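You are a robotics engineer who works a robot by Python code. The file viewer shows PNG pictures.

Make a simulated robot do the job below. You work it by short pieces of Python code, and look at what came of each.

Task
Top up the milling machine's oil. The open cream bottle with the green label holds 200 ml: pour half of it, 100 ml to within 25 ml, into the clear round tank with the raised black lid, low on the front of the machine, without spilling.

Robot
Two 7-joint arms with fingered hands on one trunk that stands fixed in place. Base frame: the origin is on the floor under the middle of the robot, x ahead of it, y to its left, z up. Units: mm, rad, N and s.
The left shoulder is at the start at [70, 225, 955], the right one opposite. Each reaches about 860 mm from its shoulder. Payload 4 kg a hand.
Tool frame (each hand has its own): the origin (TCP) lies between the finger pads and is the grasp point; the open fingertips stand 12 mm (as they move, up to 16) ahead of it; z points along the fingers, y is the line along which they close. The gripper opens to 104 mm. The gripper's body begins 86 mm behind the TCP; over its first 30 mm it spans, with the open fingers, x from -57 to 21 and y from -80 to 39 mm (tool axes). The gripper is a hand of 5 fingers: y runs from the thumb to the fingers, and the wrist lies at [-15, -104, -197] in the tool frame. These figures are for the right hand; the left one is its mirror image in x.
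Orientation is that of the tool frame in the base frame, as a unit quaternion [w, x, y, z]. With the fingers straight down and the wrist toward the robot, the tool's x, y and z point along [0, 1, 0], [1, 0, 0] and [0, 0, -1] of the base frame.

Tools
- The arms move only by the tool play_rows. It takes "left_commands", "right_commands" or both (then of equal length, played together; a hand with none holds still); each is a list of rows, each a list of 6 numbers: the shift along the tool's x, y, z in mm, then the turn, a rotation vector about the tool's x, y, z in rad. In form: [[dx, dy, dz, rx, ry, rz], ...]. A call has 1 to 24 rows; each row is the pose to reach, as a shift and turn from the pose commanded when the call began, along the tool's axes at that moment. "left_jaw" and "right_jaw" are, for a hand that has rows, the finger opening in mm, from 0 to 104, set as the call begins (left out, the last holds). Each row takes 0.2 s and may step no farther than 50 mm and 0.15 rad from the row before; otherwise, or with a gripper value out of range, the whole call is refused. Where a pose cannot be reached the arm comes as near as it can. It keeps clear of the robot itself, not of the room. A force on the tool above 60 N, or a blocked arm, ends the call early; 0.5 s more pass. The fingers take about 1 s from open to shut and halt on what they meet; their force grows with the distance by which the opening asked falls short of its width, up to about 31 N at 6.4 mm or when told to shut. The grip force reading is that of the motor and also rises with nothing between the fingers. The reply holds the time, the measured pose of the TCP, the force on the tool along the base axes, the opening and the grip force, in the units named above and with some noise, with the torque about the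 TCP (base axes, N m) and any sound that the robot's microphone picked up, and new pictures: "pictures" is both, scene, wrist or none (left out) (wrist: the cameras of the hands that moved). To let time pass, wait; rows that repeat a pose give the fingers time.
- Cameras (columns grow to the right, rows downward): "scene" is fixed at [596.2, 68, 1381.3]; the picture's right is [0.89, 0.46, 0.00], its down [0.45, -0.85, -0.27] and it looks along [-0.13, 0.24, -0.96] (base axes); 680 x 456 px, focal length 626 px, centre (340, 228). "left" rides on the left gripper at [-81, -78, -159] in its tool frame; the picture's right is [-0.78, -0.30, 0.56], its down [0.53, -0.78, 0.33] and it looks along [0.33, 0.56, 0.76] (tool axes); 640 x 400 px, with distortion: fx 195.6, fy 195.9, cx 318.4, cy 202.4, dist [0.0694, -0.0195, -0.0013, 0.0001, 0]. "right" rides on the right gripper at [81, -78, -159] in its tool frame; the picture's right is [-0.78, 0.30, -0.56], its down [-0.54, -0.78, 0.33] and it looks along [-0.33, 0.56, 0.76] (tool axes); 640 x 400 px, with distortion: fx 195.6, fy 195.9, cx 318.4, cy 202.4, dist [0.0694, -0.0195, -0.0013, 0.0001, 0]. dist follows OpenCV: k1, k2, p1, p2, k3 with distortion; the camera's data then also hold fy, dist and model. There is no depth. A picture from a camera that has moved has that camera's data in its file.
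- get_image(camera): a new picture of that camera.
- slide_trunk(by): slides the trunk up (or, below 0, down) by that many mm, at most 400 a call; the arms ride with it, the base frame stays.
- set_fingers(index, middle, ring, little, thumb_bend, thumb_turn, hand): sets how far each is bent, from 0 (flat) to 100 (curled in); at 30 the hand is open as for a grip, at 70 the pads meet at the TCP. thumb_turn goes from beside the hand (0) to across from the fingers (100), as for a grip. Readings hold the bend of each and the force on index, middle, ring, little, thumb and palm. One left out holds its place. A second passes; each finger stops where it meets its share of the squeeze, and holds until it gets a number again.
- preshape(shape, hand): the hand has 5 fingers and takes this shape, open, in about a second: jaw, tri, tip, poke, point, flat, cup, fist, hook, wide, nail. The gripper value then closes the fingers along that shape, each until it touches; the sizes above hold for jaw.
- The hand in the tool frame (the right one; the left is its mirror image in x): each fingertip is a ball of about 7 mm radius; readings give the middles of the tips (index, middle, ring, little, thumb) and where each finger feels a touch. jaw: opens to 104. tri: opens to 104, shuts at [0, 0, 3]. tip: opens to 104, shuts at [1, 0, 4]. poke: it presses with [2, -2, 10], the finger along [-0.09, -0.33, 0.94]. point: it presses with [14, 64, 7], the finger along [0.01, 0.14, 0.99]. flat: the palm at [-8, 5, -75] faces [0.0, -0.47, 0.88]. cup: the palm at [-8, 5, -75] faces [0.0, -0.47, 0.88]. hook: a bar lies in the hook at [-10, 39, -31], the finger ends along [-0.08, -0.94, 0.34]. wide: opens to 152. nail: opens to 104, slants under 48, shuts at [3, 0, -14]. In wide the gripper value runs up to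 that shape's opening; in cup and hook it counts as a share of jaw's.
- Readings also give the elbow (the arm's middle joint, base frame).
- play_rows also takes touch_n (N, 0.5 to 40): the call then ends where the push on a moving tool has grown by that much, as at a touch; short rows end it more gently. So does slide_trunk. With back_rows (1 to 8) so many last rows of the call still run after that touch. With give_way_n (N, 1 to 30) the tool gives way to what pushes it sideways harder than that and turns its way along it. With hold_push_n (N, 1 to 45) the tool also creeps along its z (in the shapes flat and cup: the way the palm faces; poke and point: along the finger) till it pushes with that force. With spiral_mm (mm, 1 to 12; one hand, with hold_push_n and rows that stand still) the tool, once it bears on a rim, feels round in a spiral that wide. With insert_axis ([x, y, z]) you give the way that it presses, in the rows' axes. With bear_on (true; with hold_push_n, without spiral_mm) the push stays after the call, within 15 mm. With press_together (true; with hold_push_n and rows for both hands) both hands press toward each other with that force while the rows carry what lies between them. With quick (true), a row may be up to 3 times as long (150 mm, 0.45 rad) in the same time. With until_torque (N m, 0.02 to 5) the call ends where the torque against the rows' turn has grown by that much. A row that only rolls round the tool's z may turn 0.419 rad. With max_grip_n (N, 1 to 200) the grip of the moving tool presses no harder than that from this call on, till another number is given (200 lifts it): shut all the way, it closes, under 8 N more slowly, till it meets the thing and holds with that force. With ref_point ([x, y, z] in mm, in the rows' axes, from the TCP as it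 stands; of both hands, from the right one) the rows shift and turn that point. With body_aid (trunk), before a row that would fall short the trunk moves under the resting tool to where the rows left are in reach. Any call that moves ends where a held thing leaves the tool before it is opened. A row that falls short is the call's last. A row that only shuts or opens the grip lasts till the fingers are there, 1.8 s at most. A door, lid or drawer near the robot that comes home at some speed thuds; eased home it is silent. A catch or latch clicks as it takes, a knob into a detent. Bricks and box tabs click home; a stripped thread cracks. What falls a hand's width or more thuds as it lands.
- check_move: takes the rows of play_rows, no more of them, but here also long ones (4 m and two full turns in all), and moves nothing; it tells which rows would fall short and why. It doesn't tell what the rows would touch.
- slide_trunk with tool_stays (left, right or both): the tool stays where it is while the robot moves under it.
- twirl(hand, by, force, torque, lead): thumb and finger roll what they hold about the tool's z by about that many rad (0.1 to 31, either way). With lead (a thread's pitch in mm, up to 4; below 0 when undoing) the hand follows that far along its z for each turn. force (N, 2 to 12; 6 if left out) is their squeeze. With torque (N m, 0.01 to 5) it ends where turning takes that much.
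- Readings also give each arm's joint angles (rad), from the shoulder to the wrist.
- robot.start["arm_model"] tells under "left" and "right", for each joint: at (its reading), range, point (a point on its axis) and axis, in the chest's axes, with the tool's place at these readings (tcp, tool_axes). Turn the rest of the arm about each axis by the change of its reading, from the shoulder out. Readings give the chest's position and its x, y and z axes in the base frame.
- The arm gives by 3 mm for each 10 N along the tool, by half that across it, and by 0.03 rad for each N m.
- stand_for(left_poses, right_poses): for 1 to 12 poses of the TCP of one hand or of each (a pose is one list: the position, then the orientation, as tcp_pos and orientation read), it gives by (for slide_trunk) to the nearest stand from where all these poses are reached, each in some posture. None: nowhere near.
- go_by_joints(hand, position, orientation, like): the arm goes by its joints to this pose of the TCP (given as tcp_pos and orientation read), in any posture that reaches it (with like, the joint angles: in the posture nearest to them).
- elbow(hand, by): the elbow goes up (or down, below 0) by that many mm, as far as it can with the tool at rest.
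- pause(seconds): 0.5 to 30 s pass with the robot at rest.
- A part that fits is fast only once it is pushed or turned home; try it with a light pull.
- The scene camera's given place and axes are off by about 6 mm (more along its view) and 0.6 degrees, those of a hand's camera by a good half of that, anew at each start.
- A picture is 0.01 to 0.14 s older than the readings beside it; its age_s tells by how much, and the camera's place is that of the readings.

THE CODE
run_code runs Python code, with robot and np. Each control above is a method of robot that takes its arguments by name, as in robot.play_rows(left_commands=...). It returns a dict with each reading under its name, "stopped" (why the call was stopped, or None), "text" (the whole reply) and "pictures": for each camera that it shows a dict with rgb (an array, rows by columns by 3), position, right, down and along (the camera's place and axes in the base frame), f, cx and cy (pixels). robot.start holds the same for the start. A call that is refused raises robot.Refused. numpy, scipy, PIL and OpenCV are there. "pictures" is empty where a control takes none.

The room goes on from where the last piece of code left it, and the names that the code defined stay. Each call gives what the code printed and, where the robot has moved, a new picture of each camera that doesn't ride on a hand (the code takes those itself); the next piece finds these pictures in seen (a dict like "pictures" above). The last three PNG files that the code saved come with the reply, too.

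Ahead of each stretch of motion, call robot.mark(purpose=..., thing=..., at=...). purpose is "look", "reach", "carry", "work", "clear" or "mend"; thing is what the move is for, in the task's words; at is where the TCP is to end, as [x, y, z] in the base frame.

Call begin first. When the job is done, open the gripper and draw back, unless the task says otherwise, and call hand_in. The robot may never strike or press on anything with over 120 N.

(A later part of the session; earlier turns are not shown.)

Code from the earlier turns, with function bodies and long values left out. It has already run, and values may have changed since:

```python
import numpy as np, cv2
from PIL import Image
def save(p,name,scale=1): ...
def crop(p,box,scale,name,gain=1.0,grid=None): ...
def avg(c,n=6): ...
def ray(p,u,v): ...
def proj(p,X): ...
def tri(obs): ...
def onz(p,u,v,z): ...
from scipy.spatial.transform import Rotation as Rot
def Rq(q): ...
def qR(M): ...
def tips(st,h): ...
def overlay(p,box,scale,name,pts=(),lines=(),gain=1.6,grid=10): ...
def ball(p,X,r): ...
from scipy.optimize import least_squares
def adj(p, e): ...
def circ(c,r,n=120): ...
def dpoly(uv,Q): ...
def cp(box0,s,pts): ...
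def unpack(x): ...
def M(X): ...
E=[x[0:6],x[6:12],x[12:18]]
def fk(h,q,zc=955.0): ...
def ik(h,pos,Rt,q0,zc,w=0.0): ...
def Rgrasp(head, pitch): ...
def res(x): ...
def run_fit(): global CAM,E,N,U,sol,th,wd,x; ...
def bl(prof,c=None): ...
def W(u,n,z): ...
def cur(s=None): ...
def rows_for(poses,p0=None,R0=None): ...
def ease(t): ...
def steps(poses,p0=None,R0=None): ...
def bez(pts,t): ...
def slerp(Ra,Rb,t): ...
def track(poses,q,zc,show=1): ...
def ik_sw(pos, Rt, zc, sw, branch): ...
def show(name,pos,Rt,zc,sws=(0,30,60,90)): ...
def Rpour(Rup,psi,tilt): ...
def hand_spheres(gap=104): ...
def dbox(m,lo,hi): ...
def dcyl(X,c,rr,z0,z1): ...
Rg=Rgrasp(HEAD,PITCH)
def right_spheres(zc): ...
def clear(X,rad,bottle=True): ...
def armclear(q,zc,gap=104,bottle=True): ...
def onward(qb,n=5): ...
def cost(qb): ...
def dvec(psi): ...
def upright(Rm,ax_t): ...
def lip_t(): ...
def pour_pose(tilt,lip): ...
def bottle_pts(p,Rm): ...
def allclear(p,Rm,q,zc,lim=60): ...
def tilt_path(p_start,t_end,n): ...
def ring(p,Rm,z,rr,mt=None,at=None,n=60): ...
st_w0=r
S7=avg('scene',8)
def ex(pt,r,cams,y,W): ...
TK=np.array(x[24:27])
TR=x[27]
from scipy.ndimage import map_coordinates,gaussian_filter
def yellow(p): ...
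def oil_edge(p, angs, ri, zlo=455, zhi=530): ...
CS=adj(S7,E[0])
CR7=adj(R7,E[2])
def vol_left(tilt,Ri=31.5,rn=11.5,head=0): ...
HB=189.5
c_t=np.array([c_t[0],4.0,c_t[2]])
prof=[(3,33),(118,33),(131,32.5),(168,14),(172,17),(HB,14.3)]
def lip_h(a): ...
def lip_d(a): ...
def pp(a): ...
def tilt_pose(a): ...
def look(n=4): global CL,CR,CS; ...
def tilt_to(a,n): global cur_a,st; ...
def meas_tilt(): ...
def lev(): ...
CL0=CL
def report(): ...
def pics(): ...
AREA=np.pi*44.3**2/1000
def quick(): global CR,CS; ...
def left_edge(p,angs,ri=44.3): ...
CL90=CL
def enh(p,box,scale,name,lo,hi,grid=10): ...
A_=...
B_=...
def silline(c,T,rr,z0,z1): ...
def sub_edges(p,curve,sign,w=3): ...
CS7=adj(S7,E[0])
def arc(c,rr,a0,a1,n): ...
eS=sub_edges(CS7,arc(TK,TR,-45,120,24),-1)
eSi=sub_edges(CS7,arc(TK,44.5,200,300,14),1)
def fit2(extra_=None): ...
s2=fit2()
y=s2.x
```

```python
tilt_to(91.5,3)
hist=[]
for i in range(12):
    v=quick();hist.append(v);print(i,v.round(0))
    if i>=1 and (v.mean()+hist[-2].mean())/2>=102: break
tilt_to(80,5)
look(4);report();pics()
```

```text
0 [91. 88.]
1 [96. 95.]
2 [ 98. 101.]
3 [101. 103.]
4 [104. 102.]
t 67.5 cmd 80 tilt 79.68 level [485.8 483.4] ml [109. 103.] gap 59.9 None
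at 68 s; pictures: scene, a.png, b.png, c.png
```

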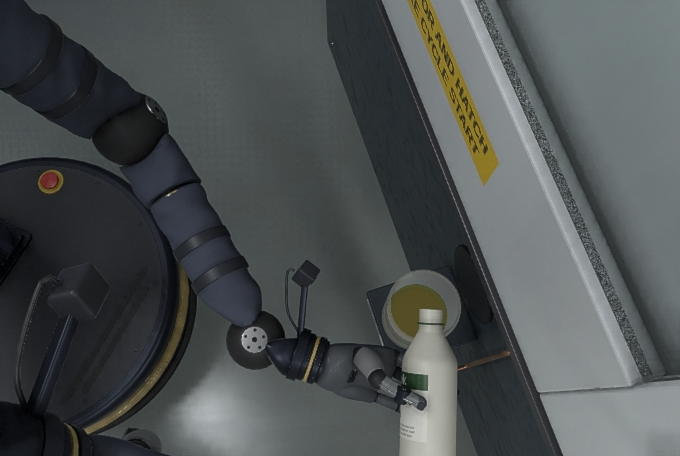

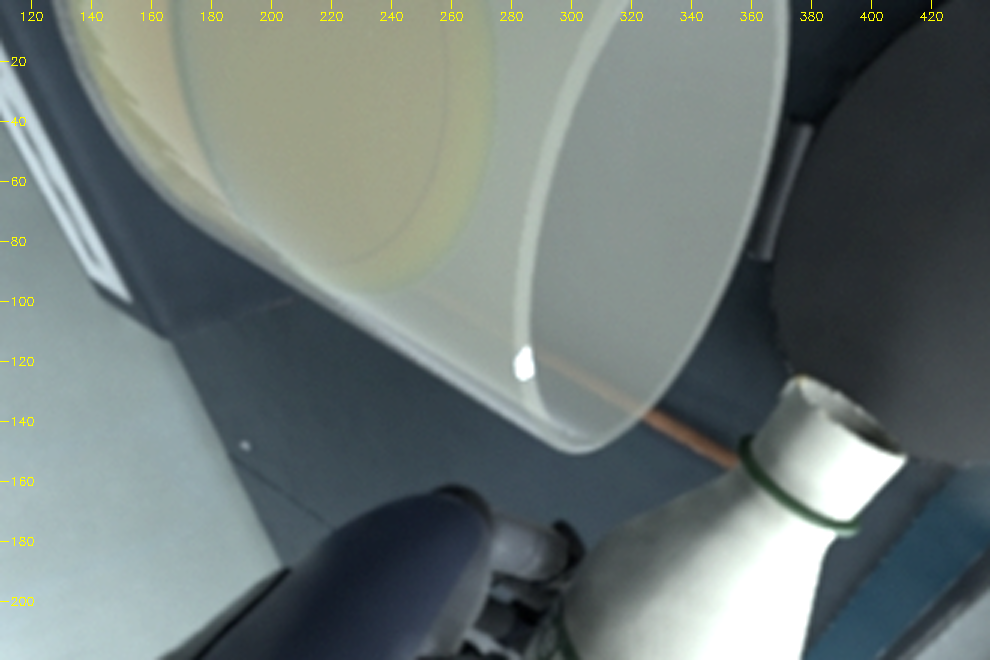

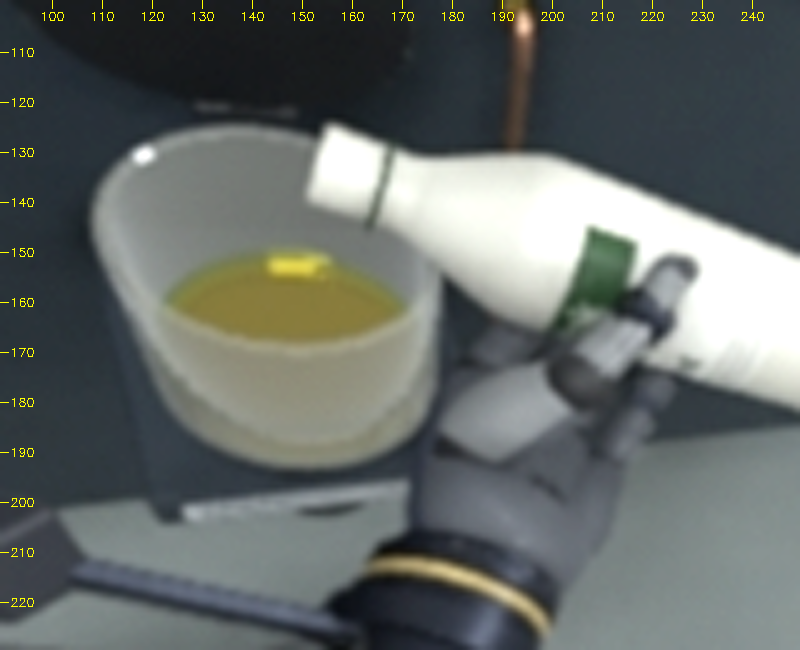

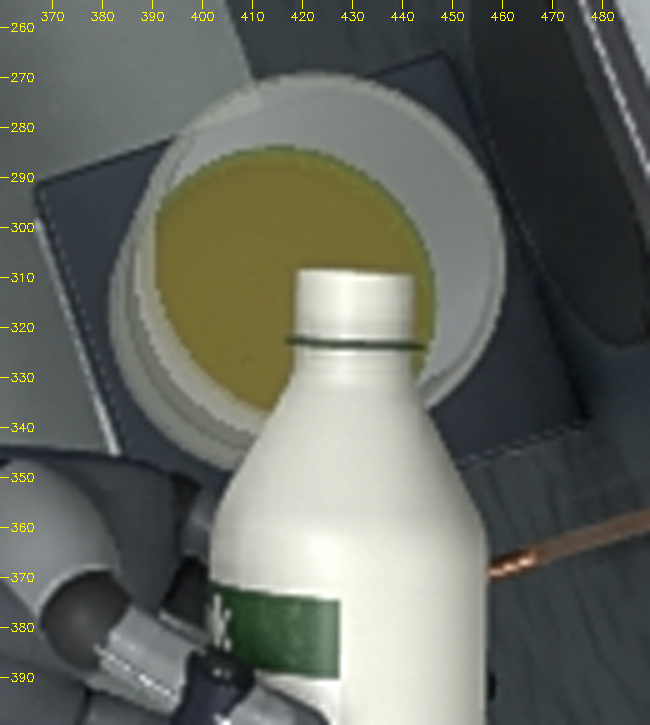

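```python
r=robot.pause(seconds=3);st=r;print(r['left_mean force'],r['right_mean force'],st_w0['left_mean force'])
look(6);report();CL80=CL
e=y[9:15];TKs=TK.copy();TK=y[:3].copy()
def prof_z(p,angs,ri=44.27):
    a_=p['rgb'].astype(float);Y=((a_[...,0]+a_[...,1])/2-a_[...,2])/(a_.sum(2)/3+5);G=a_.mean(2)
    zz=np.arange(450,600,0.25);V=[];Gs=[]
    for a in np.radians(angs):
        X=np.c_[np.full(len(zz),TK[0]+ri*np.cos(a)),np.full(len(zz),TK[1]+ri*np.sin(a)),zz]
        uv=proj(p,X);V.append(map_coordinates(Y,[uv[:,1],uv[:,0]],order=1,cval=np.nan));Gs.append(map_coordinates(G,[uv[:,1],uv[:,0]],order=1,cval=np.nan))
    return zz,np.nanmean(V,0),np.nanmean(Gs,0)
for angs in (np.arange(-25,-5,1),np.arange(-5,15,1),np.arange(15,35,1)):
    o=[]
    for c in (CL0,CL80):
        zz,v,gq=prof_z(adj(c,e),angs);m=zz<505;lo=np.median(v[(zz>495)&m]);hi=np.median(v[zz<462]);k=np.where(v[m]>(hi+lo)/2)[0]
        gr=np.gradient(gq);k2=np.where(zz>555)[0];o.append((zz[k[-1]],zz[k2[np.nanargmin(gr[k2])]]))
    o=np.array(o);print(angs[0],o.ravel(),'ml',((o[1,0]-o[0,0])-(o[1,1]-o[0,1]))*AREA,(o[1,0]-o[0,0])*AREA)
TK=TKs
enh(CL80,(120,0,380,160),5,'a.png',20,110)
```

```text
[0.01, -0.28, -1.53] [-0.01, 0.0, 0.0] [-0.03, 0.06, -2.28]
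t 71.1 cmd 80 tilt 79.86 level [479.7 478.4] ml [71. 72.] gap 59.9 [0.01, -0.28, -1.53]
-25 [465.   570.25 479.   570.25] ml 86.31481833440806 86.31481833440806
-5 [465.25 570.   478.75 570.  ] ml 83.23214625103634 83.23214625103634
15 [465.75 570.25 478.5  570.  ] ml 80.14947416766462 78.60813812597877
at 71 s; pictures: scene, a.png
```

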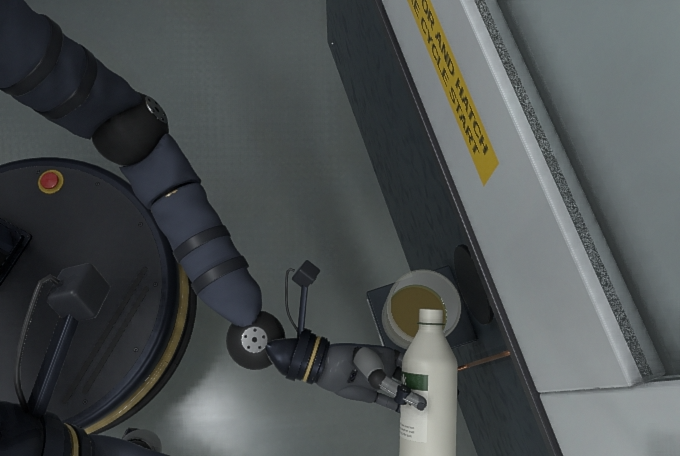

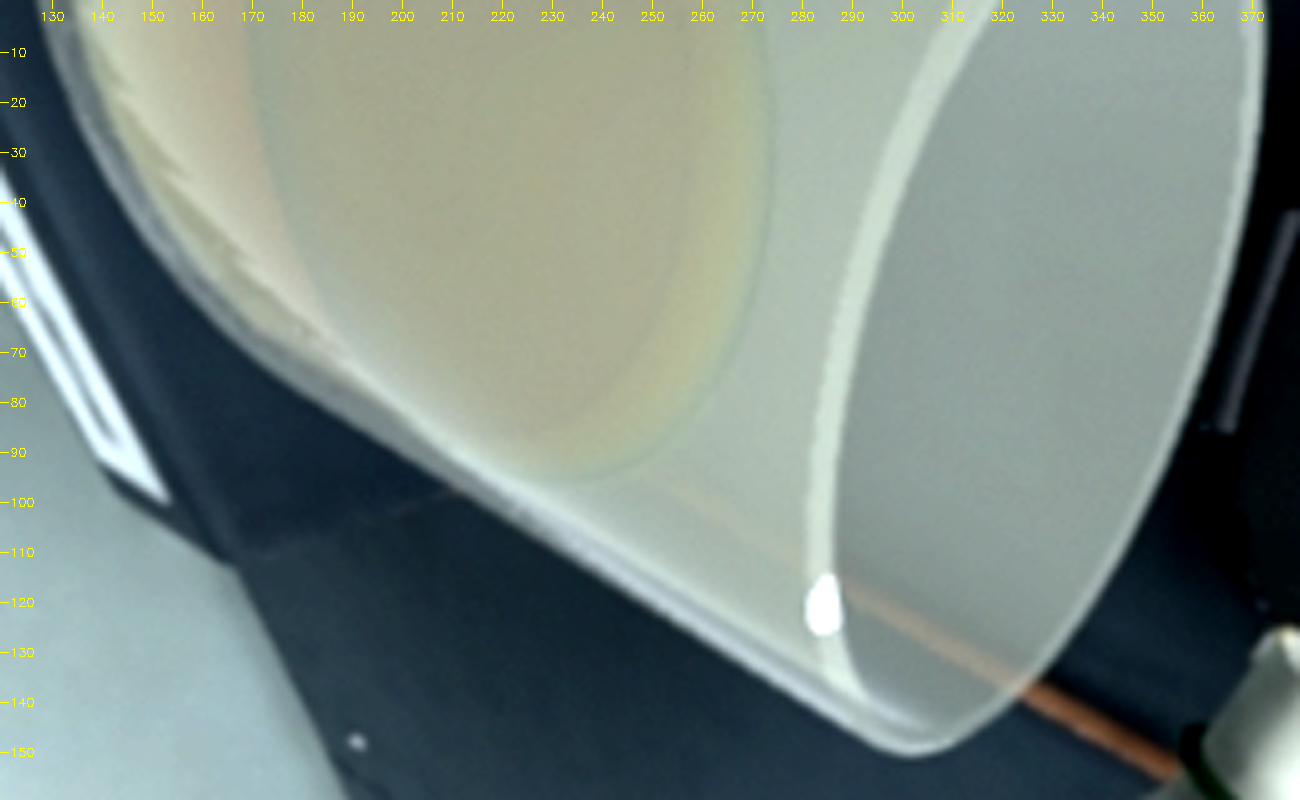

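```python
import matplotlib
```

```text
Traceback (most recent call last):
  File "code45", line 2, in <module>
    import matplotlib
ModuleNotFoundError: No module named 'matplotlib'
at 71 s; pictures: none, as the robot has not moved
```

```python
T2=y[:3];RI=44.27
def strip(p,angs,z0=445,z1=505,dz=0.125,ri=RI,T=T2):
    zz=np.arange(z1,z0,-dz);A,Z=np.meshgrid(np.radians(angs),zz)
    X=np.c_[T[0]+ri*np.cos(A.ravel()),T[1]+ri*np.sin(A.ravel()),Z.ravel()];uv=proj(p,X)
    return zz,np.stack([map_coordinates(p['rgb'][...,k].astype(float),[uv[:,1],uv[:,0]],order=3).reshape(A.shape) for k in range(3)],-1)
def panel(items,name):
    ims=[]
    for p,angs in items:
        zz,s_=strip(p,angs);s_=s_-s_.mean((0,1));s_=np.clip(128+s_*110/np.percentile(np.abs(s_),97),0,255).astype(np.uint8).copy()
        for z in range(450,505,5):
            j=int(np.argmin(np.abs(zz-z)));cv2.line(s_,(0,j),(10,j),(255,0,0),1);cv2.putText(s_,str(z),(12,j+4),cv2.FONT_HERSHEY_SIMPLEX,0.4,(255,0,0),1)
        ims+=[s_,np.zeros((s_.shape[0],6,3),np.uint8)]
    Image.fromarray(np.concatenate(ims,1)).resize((sum(i.shape[1] for i in ims),960)).save(name)
a0,a1=adj(CL0,e),adj(CL80,e)
far=np.linspace(-40,40,250);near=np.linspace(200,270,250)
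panel([(a0,far),(a1,far),(a0,near),(a1,near)],'a.png')
panel([(CS7,np.linspace(60,135,250)),(CS,np.linspace(60,135,250)),(CR7,np.linspace(10,80,250)),(CR,np.linspace(10,80,250))],'b.png')
im=np.concatenate([cv2.resize(np.clip(p['rgb'][260:355,375:470]*1.7,0,255).astype(np.uint8),None,fx=7,fy=7,interpolation=cv2.INTER_CUBIC) for p in (CS7,CS)],1);Image.fromarray(im).save('c.png')
```

```text
at 71 s; pictures: a.png, b.png, c.png
```

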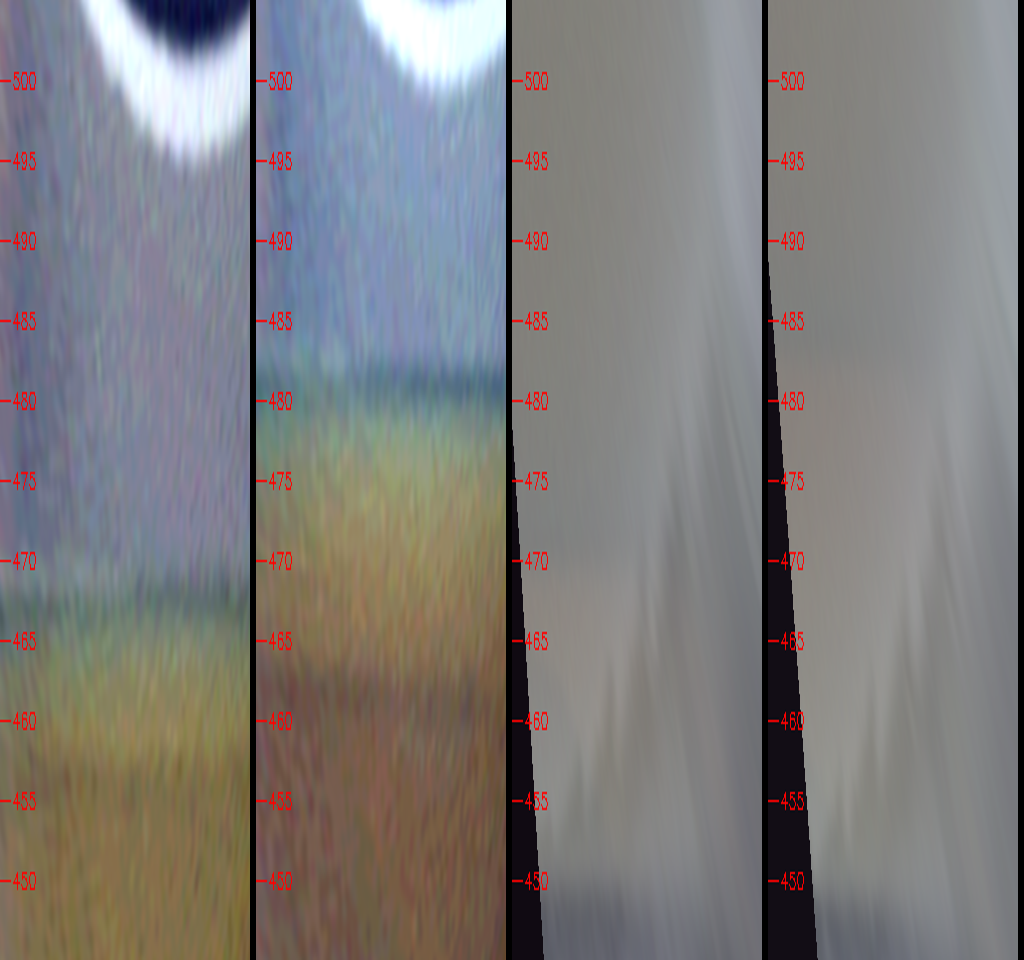

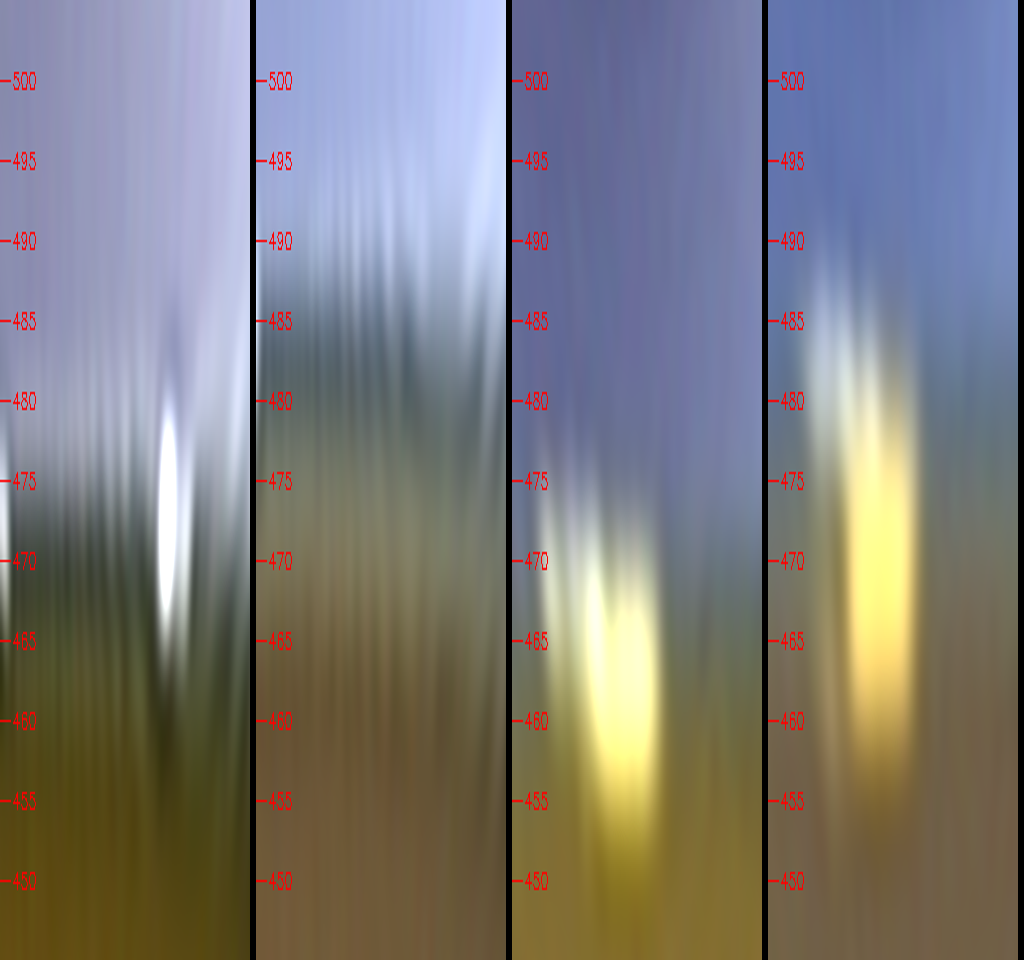

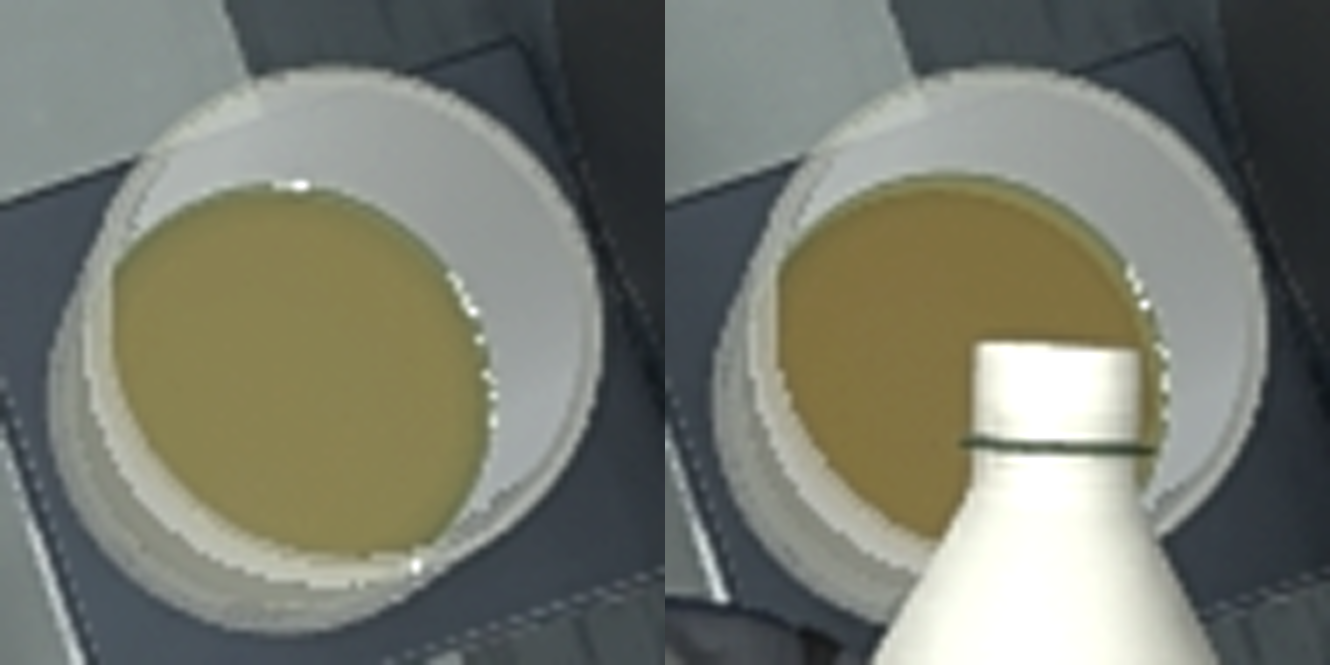

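```python
def menis(p,lo=462,hi=495):
    p=adj(p,e);zz,s_=strip(p,np.linspace(-35,10,60),z0=455,z1=500,dz=0.25)
    v=gaussian_filter(np.median(s_[...,0]-0.0*s_[...,2],1),2)
    d=v-gaussian_filter(v,9);m=(zz>lo)&(zz<hi)
    return zz[m][d[m].argmin()]
print(menis(CL0),menis(CL90,470),menis(CL80,470))
M0=menis(CL0)
assert abs(menis(CL80,470)-M0-13.4)<1
tilt_to(92.7,6)
hist=[]
for i in range(9):
    v=quick();CL=adj(robot.get_image(camera='left')['pictures']['left'],E[1]);m=(menis(CL,476)-M0)*AREA
    hist.append(m);print(i,v.round(0),round(m))
    if v.mean()>=126 or (i>=1 and (m+hist[-2])/2>=96): break
CLflow=CL
tilt_to(79,6)
r=robot.pause(seconds=3);st=r
look(6);report();print('close gauge ml',(menis(CL,470)-M0)*AREA)
CLend=CL
panel([(a0,far),(adj(CL,e),far),(a0,near),(adj(CL,e),near)],'a.png');crop(CLflow,(110,0,440,220),3,'b.png',2.0,20);crop(CS,(340,240,530,430),5,'c.png',1.5,10)
```

```text
467.0 477.75 480.75
0 [111. 105.] 113
1 [120. 109.] 117
t 80.1 cmd 79 tilt 78.97 level [481.7 480.4] ml [84. 85.] gap 59.9 [-0.14, 0.05, -1.41]
close gauge ml 103.26951479295249
at 80 s; pictures: scene, a.png, b.png, c.png
```

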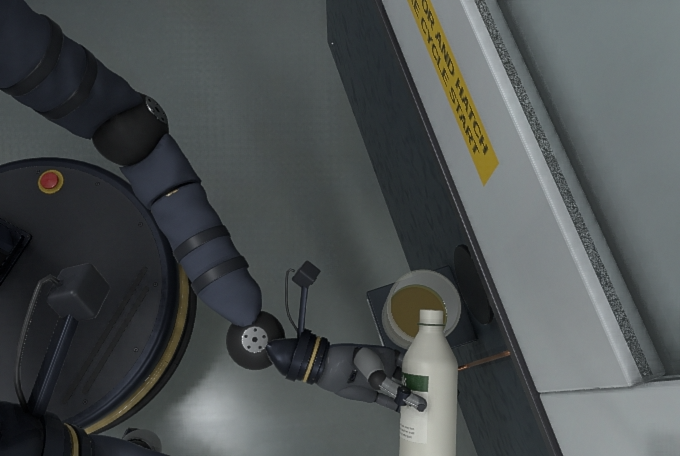

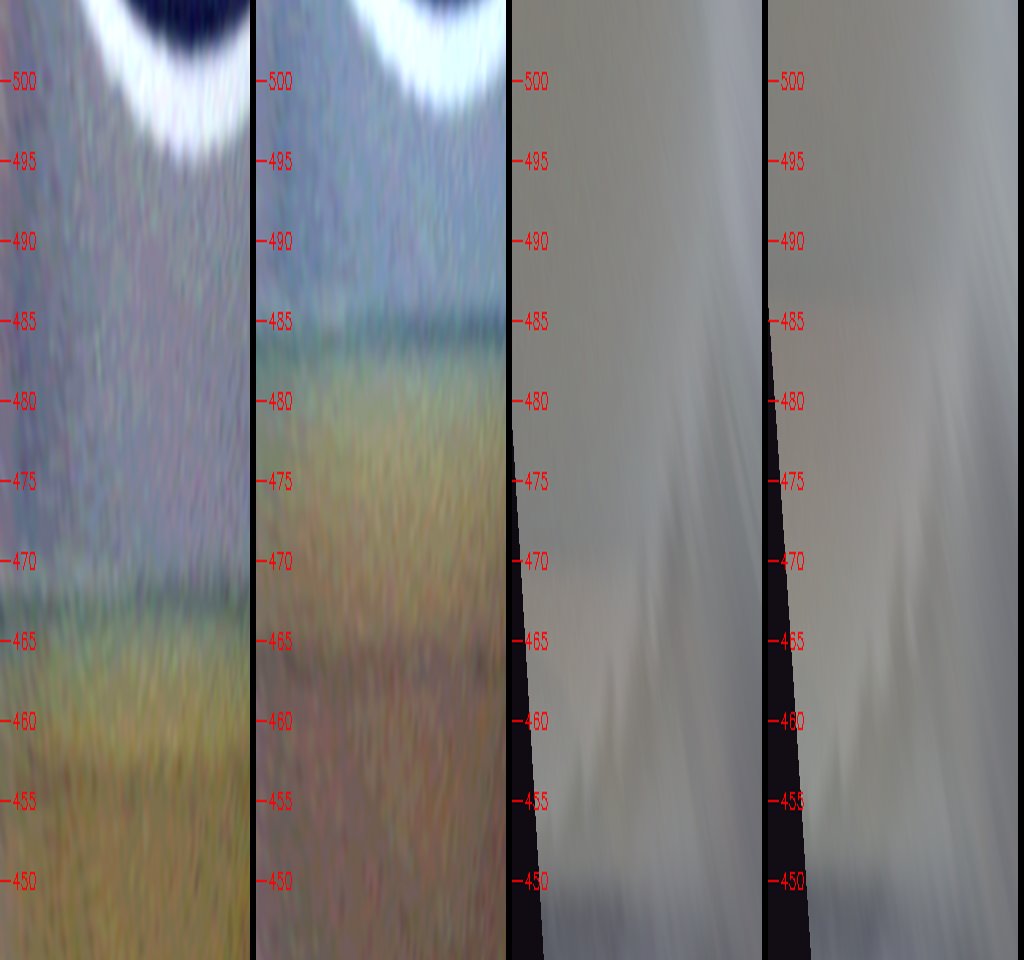

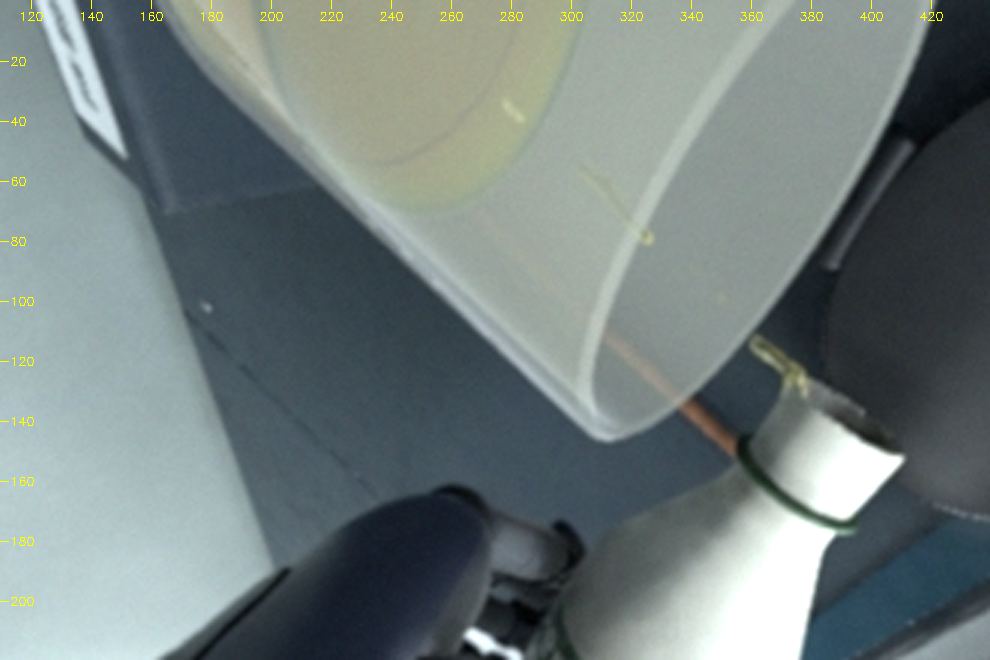

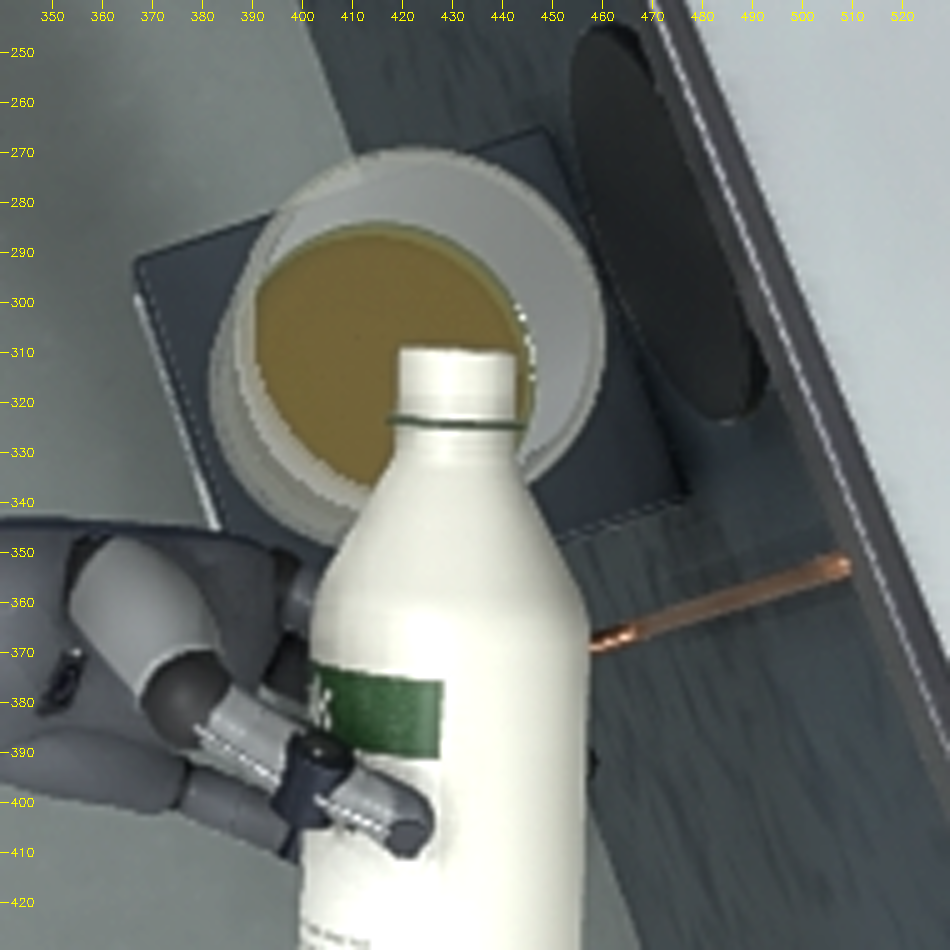

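```python
robot.mark(purpose="carry",thing="open cream bottle with the green label",at=[713,183,84])
n=16
back=[tilt_pose(79*(1-ease(t))) for t in np.arange(1,n+1)/n]
print(steps(back,*pp(79)),back[-1][0])
r=robot.play_rows(left_commands=rows_for(back,*pp(79)));st=r;print(r['text'])
look(6)
overlay(CL,(250,110,440,320),4,'b.png',lines=[ring(*cur(),z,rr) for z,rr in prof],gain=1.4,grid=10)
overlay(CS,(335,255,485,456),5,'a.png',lines=[ring(*cur(),z,rr) for z,rr in prof],gain=1.4,grid=10)
crop(CR,(90,100,280,240),6,'c.png',1.6,10)
```

```text
(np.float64(11.482703653355145), 0.12859020060225804) [648.6  71.6 591.8]
time: 83.7
left_tcp_pos: [647.0, 71.8, 592.9]
left_orientation: [0.556, 0.092, 0.825, -0.049]
left_ft_force: [0.4, 0.8, -2.4]
left_torque: [-0.01, 0.01, 0.0]
left_finger_gap: 59.8
left_finger_force: 20.2
left_shape: jaw
left_bend: [43.0, 44.0, 45.0, 48.0, 55.0, 99.0]
left_finger forces: [5.8, 10.8, 2.4, 0.1, 18.7, 0.0]
left_fingertips: [[-6.5, 41.1, 5.0], [12.0, 40.5, 4.2], [28.2, 39.9, -0.3], [42.3, 38.0, -11.7], [-3.1, -30.8, 3.5]]
left_touch: [[-6.5, 37.1, 1.1], [11.1, 36.5, 4.1], [27.9, 35.8, 0.2], -, [-1.1, -27.4, 2.8]]
left_joint angles: [0.447, 0.058, -0.871, 1.333, 2.251, 1.316, -0.361]
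left_elbow: [223.6, 228.5, 664.1]
right_tcp_pos: [519.0, -19.0, 856.3]
right_orientation: [0.0, 0.708, 0.707, 0.0]
right_ft_force: [0.6, -0.2, 0.0]
right_torque: [0.03, -0.02, -0.01]
right_finger_gap: 103.8
right_finger_force: 0.1
right_shape: jaw
right_bend: [30.0, 30.0, 30.0, 30.0, 30.0, 97.0]
right_finger forces: [0.0, 0.1, 0.1, 0.1, 0.1, 0.1]
right_fingertips: [[5.7, 58.3, 3.1], [-11.0, 58.7, 4.2], [-28.3, 59.5, 0.0], [-43.1, 57.2, -18.8], [-0.5, -58.9, 2.4]]
right_joint angles: [1.824, 0.417, -1.541, 1.897, -1.953, 1.562, -1.667]
right_elbow: [369.8, -343.0, 1033.0]
left joints allow a turn about the tool's z of: [6.283, -1.047]
trunk travel left (down, up): [-450.0, 490.0]
chest position: [-0.5, -0.2, 956.0]
chest axes: [[1.0, 0.0, -0.0004], [0.0, 1.0, 0.0], [0.0004, 0.0, 1.0]]
at 84 s; pictures: scene, b.png, a.png, c.png
```

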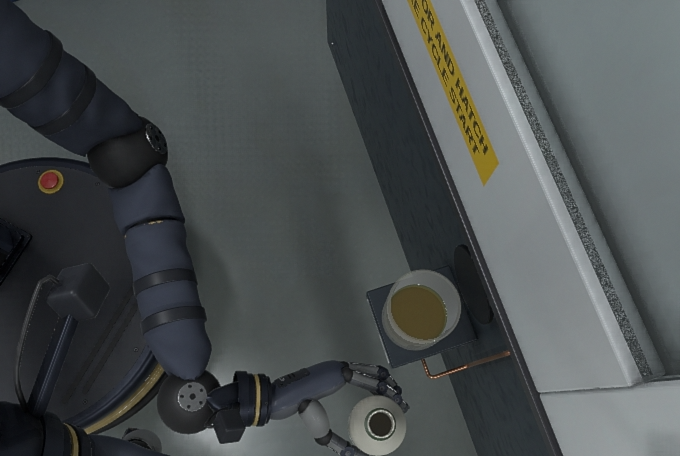

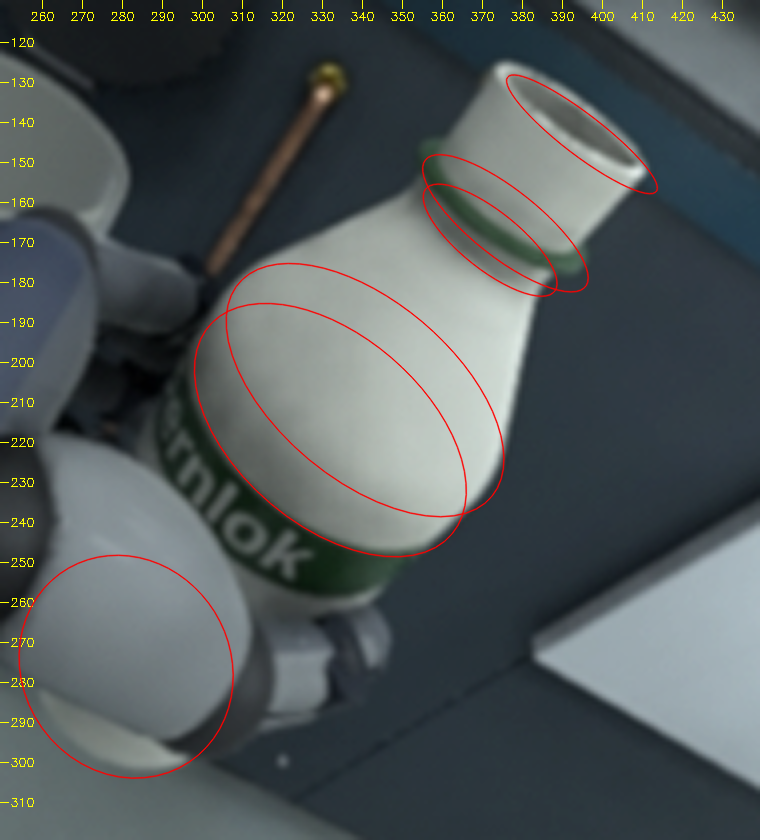

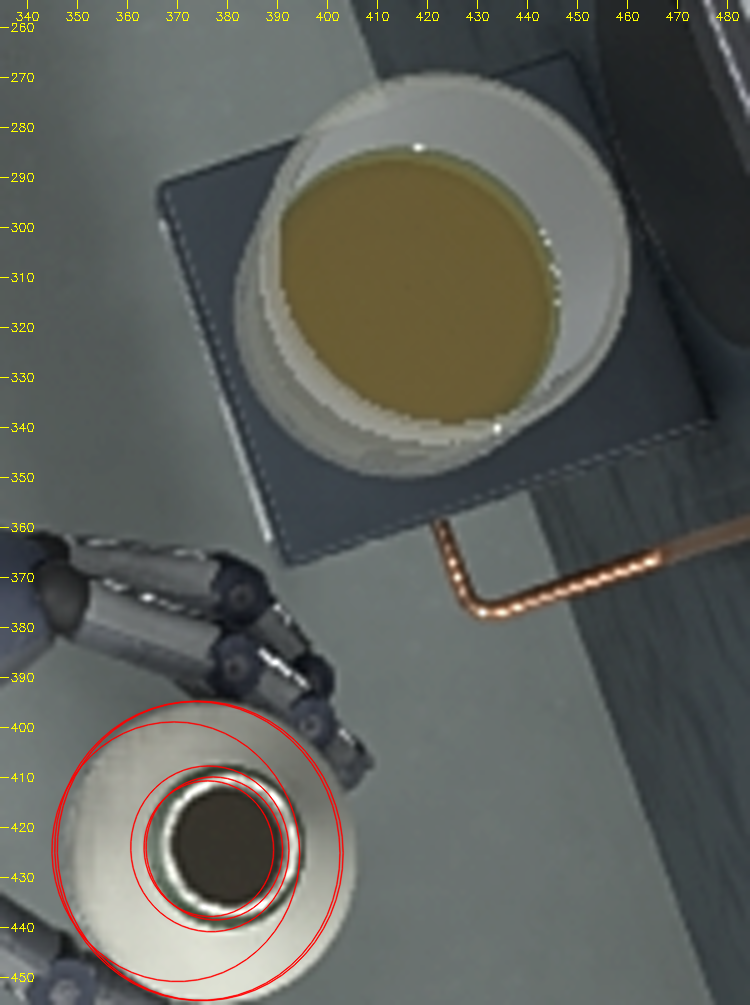

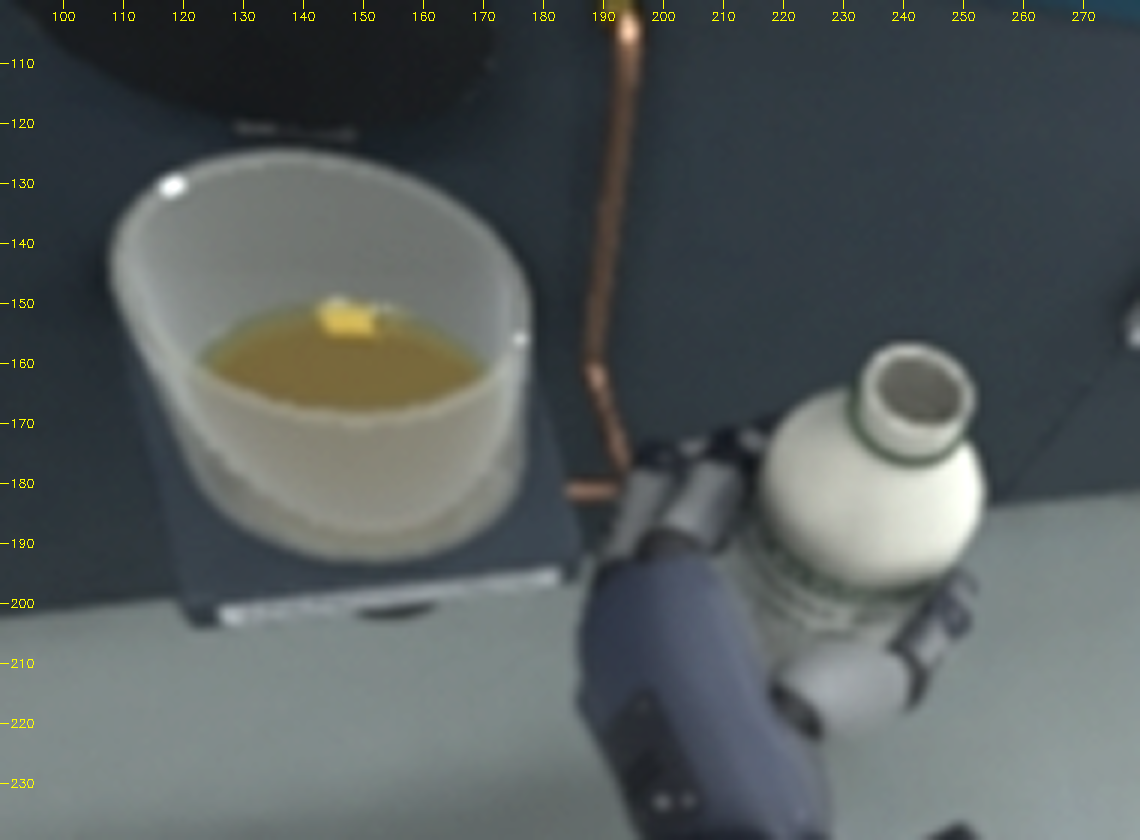

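```python
p0,R0=cur()
mw=tri([(CL,392.2,139.3),(CR,242.3,164.3),(CS,380.6,424)]);print(mw)
mouth_t=R0.T@(mw[0]-p0);c2=c_t+np.array([0,0.5,1.0]);ax_t=(mouth_t-c2)/np.linalg.norm(mouth_t-c2);print(mouth_t,ax_t,R0@ax_t)
overlay(CL,(250,110,440,320),4,'b.png',lines=[ring(*cur(),z,rr) for z,rr in prof],gain=1.4,grid=10)
r=robot.slide_trunk(by=-400);st=r;print(r['stopped'],r['left_tcp_pos'],r['left_finger_gap'],r['left_elbow'])
Rpl=upright(Rg,ax_t)
base_t=mouth_t-ax_t*HB
home=np.array([707.,183.,0.])
ppl=home-Rpl@base_t;print('place',ppl,Rot.from_matrix(Rg.T@Rpl).as_rotvec())
p0,R0=cur();n=15;above=ppl+[0,0,9]
down=[(bez([p0,[665,105,150],above+[-4,-4,38],above],ease(t)),slerp(R0,Rpl,ease(min(1,t/0.8)))) for t in np.arange(1,n+1)/n]
q=np.array(st['left_joint angles'])
for p,Rm in down[2::3]:
    q,*o=allclear(p,Rm,q,556.5);print(p.round(),q,o)
print(robot.check_move(left_commands=rows_for(down+[(ppl-[0,0,5],Rpl)]))['text'])
```

```text
(array([643.4,  82.2, 696.9]), [0.9, 0.8, 1.7])
[-93.96  11.66 -44.41] [-0.92  0.07 -0.39] [-0.01  0.05  1.  ]
None [647.4, 72.2, 191.9] 59.8 [223.8, 230.9, 264.7]
place [710.64 178.15  85.1 ] [-0.03  0.02  0.06]
[654.  83. 180.] [ 0.46  0.06 -0.88  1.27  2.25  1.3  -0.31] [np.float64(0.003130450708135733), {'base': 6.2}, {}]
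[672. 116. 155.] [ 0.49  0.07 -0.86  1.14  2.24  1.25 -0.23] [np.float64(0.0002002581985917582), {'base': 16.3}, {}]
[695. 154. 129.] [ 0.55  0.07 -0.85  0.95  2.23  1.17 -0.13] [np.float64(0.0008341289562001156), {'wall': 57.1, 'base': 30.5}, {'floor': 43.3}]
[708. 175. 105.] [ 0.6   0.04 -0.85  0.76  2.2   1.1  -0.02] [np.float64(0.0015415466122339111), {'wall': 33.5, 'plinth': 58.5, 'base': 39.5}, {'wall': 41.4, 'floor': 20.3}]
[711. 178.  94.] [ 0.62  0.02 -0.86  0.67  2.18  1.07  0.04] [np.float64(0.018872489298469953), {'wall': 29.6, 'plinth': 54.6, 'floor': 56.8, 'base': 41.5}, {'wall': 37.4, 'floor': 9.0}]
every row is in reach
left fingertips at the last pose, as now bent (base frame): [[722.0, 218.0, 88.0], [714.0, 219.0, 72.0], [704.0, 221.0, 58.0], [687.0, 221.0, 49.0], [712.0, 147.0, 80.0]]
at 89 s; pictures: scene, b.png
```

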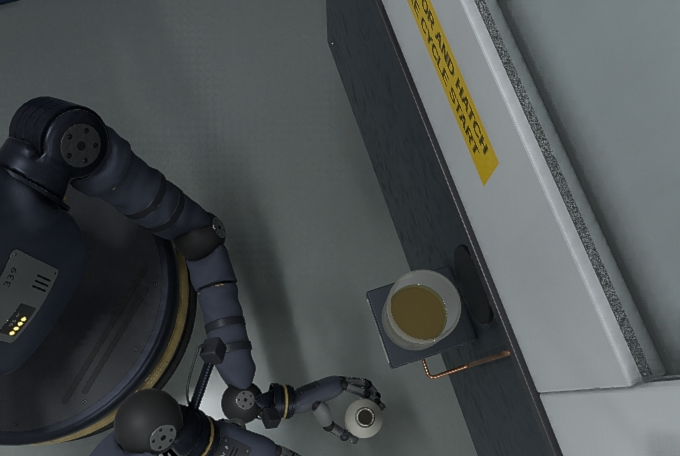

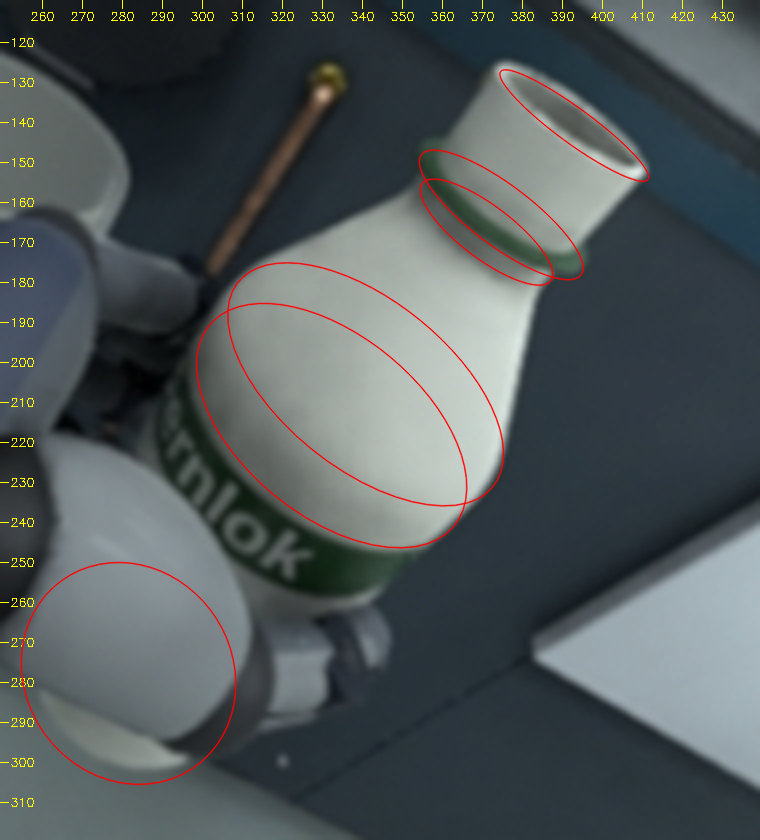

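```python
robot.mark(purpose="carry",thing="open cream bottle with the green label",at=[float(v) for v in ppl.round()])
r=robot.play_rows(left_commands=rows_for(down));st=r;print(r['stopped'],r['left_tcp_pos'],r['left_ft_force'])
if r['stopped'] is None:
    p0,R0=cur()
    r=robot.play_rows(left_commands=rows_for([(p0-[0,0,d],R0) for d in (3,6,8,10,12,14,16)]),touch_n=3);st=r;print(r['text'])
look(4)
print(cur()[1]@ax_t)
overlay(CL,(230,110,440,320),4,'b.png',lines=[ring(*cur(),z,rr) for z,rr in prof],gain=1.6,grid=10)
crop(CR,(130,120,240,230),8,'c.png',1.6,10)
```

```text
None [711.3, 178.3, 94.4] [-0.1, -0.6, -1.8]
time: 94.8
left_tcp_pos: [711.2, 177.7, 82.9]
left_orientation: [0.553, 0.056, 0.831, 0.006]
left_ft_force: [0.6, 0.1, 0.0]
left_torque: [0.0, 0.01, 0.03]
left_finger_gap: 59.4
left_finger_force: 20.1
left_shape: jaw
left_bend: [42.0, 44.0, 45.0, 48.0, 55.0, 99.0]
left_finger forces: [6.1, 10.5, 2.2, 0.0, 18.5, 0.1]
left_fingertips: [[-5.9, 42.1, 4.9], [12.0, 40.5, 4.2], [28.2, 39.9, -0.3], [42.3, 38.0, -11.7], [-2.5, -30.7, 2.8]]
left_touch: [[-6.4, 37.5, 0.4], [11.3, 35.3, 4.5], [27.0, 34.6, 1.1], -, [-3.1, -26.3, 3.7]]
left_joint angles: [0.632, -0.012, -0.857, 0.581, 2.138, 1.045, 0.093]
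left_elbow: [273.8, 207.2, 296.1]
right_tcp_pos: [518.8, -18.1, 456.6]
right_orientation: [0.0, 0.708, 0.707, 0.0]
right_ft_force: [0.3, 0.5, -0.5]
right_torque: [0.01, -0.03, 0.01]
right_finger_gap: 103.8
right_finger_force: 0.0
right_shape: jaw
right_bend: [30.0, 30.0, 30.0, 30.0, 30.0, 97.0]
right_finger forces: [0.0, 0.0, 0.0, 0.0, 0.1, 0.0]
right_fingertips: [[5.7, 58.3, 3.1], [-11.0, 58.7, 4.2], [-28.3, 59.5, 0.0], [-43.1, 57.2, -18.8], [-0.5, -58.9, 2.4]]
right_joint angles: [1.82, 0.417, -1.539, 1.897, -1.955, 1.562, -1.667]
right_elbow: [370.1, -342.5, 630.9]
left joints allow a turn about the tool's z of: [0.524, -1.222]
trunk travel left (down, up): [-51.0, 889.0]
chest position: [-0.4, 0.1, 555.8]
chest axes: [[1.0, 0.0, -0.0002], [0.0, 1.0, 0.0], [0.0002, 0.0, 1.0]]
stopped in row 7 (left hand): the force on the tool changed by as much as was asked; the commanded pose now lies on the row's line, as far along as the tool got
[-0. -0.  1.]
at 95 s; pictures: scene, b.png, c.png
```

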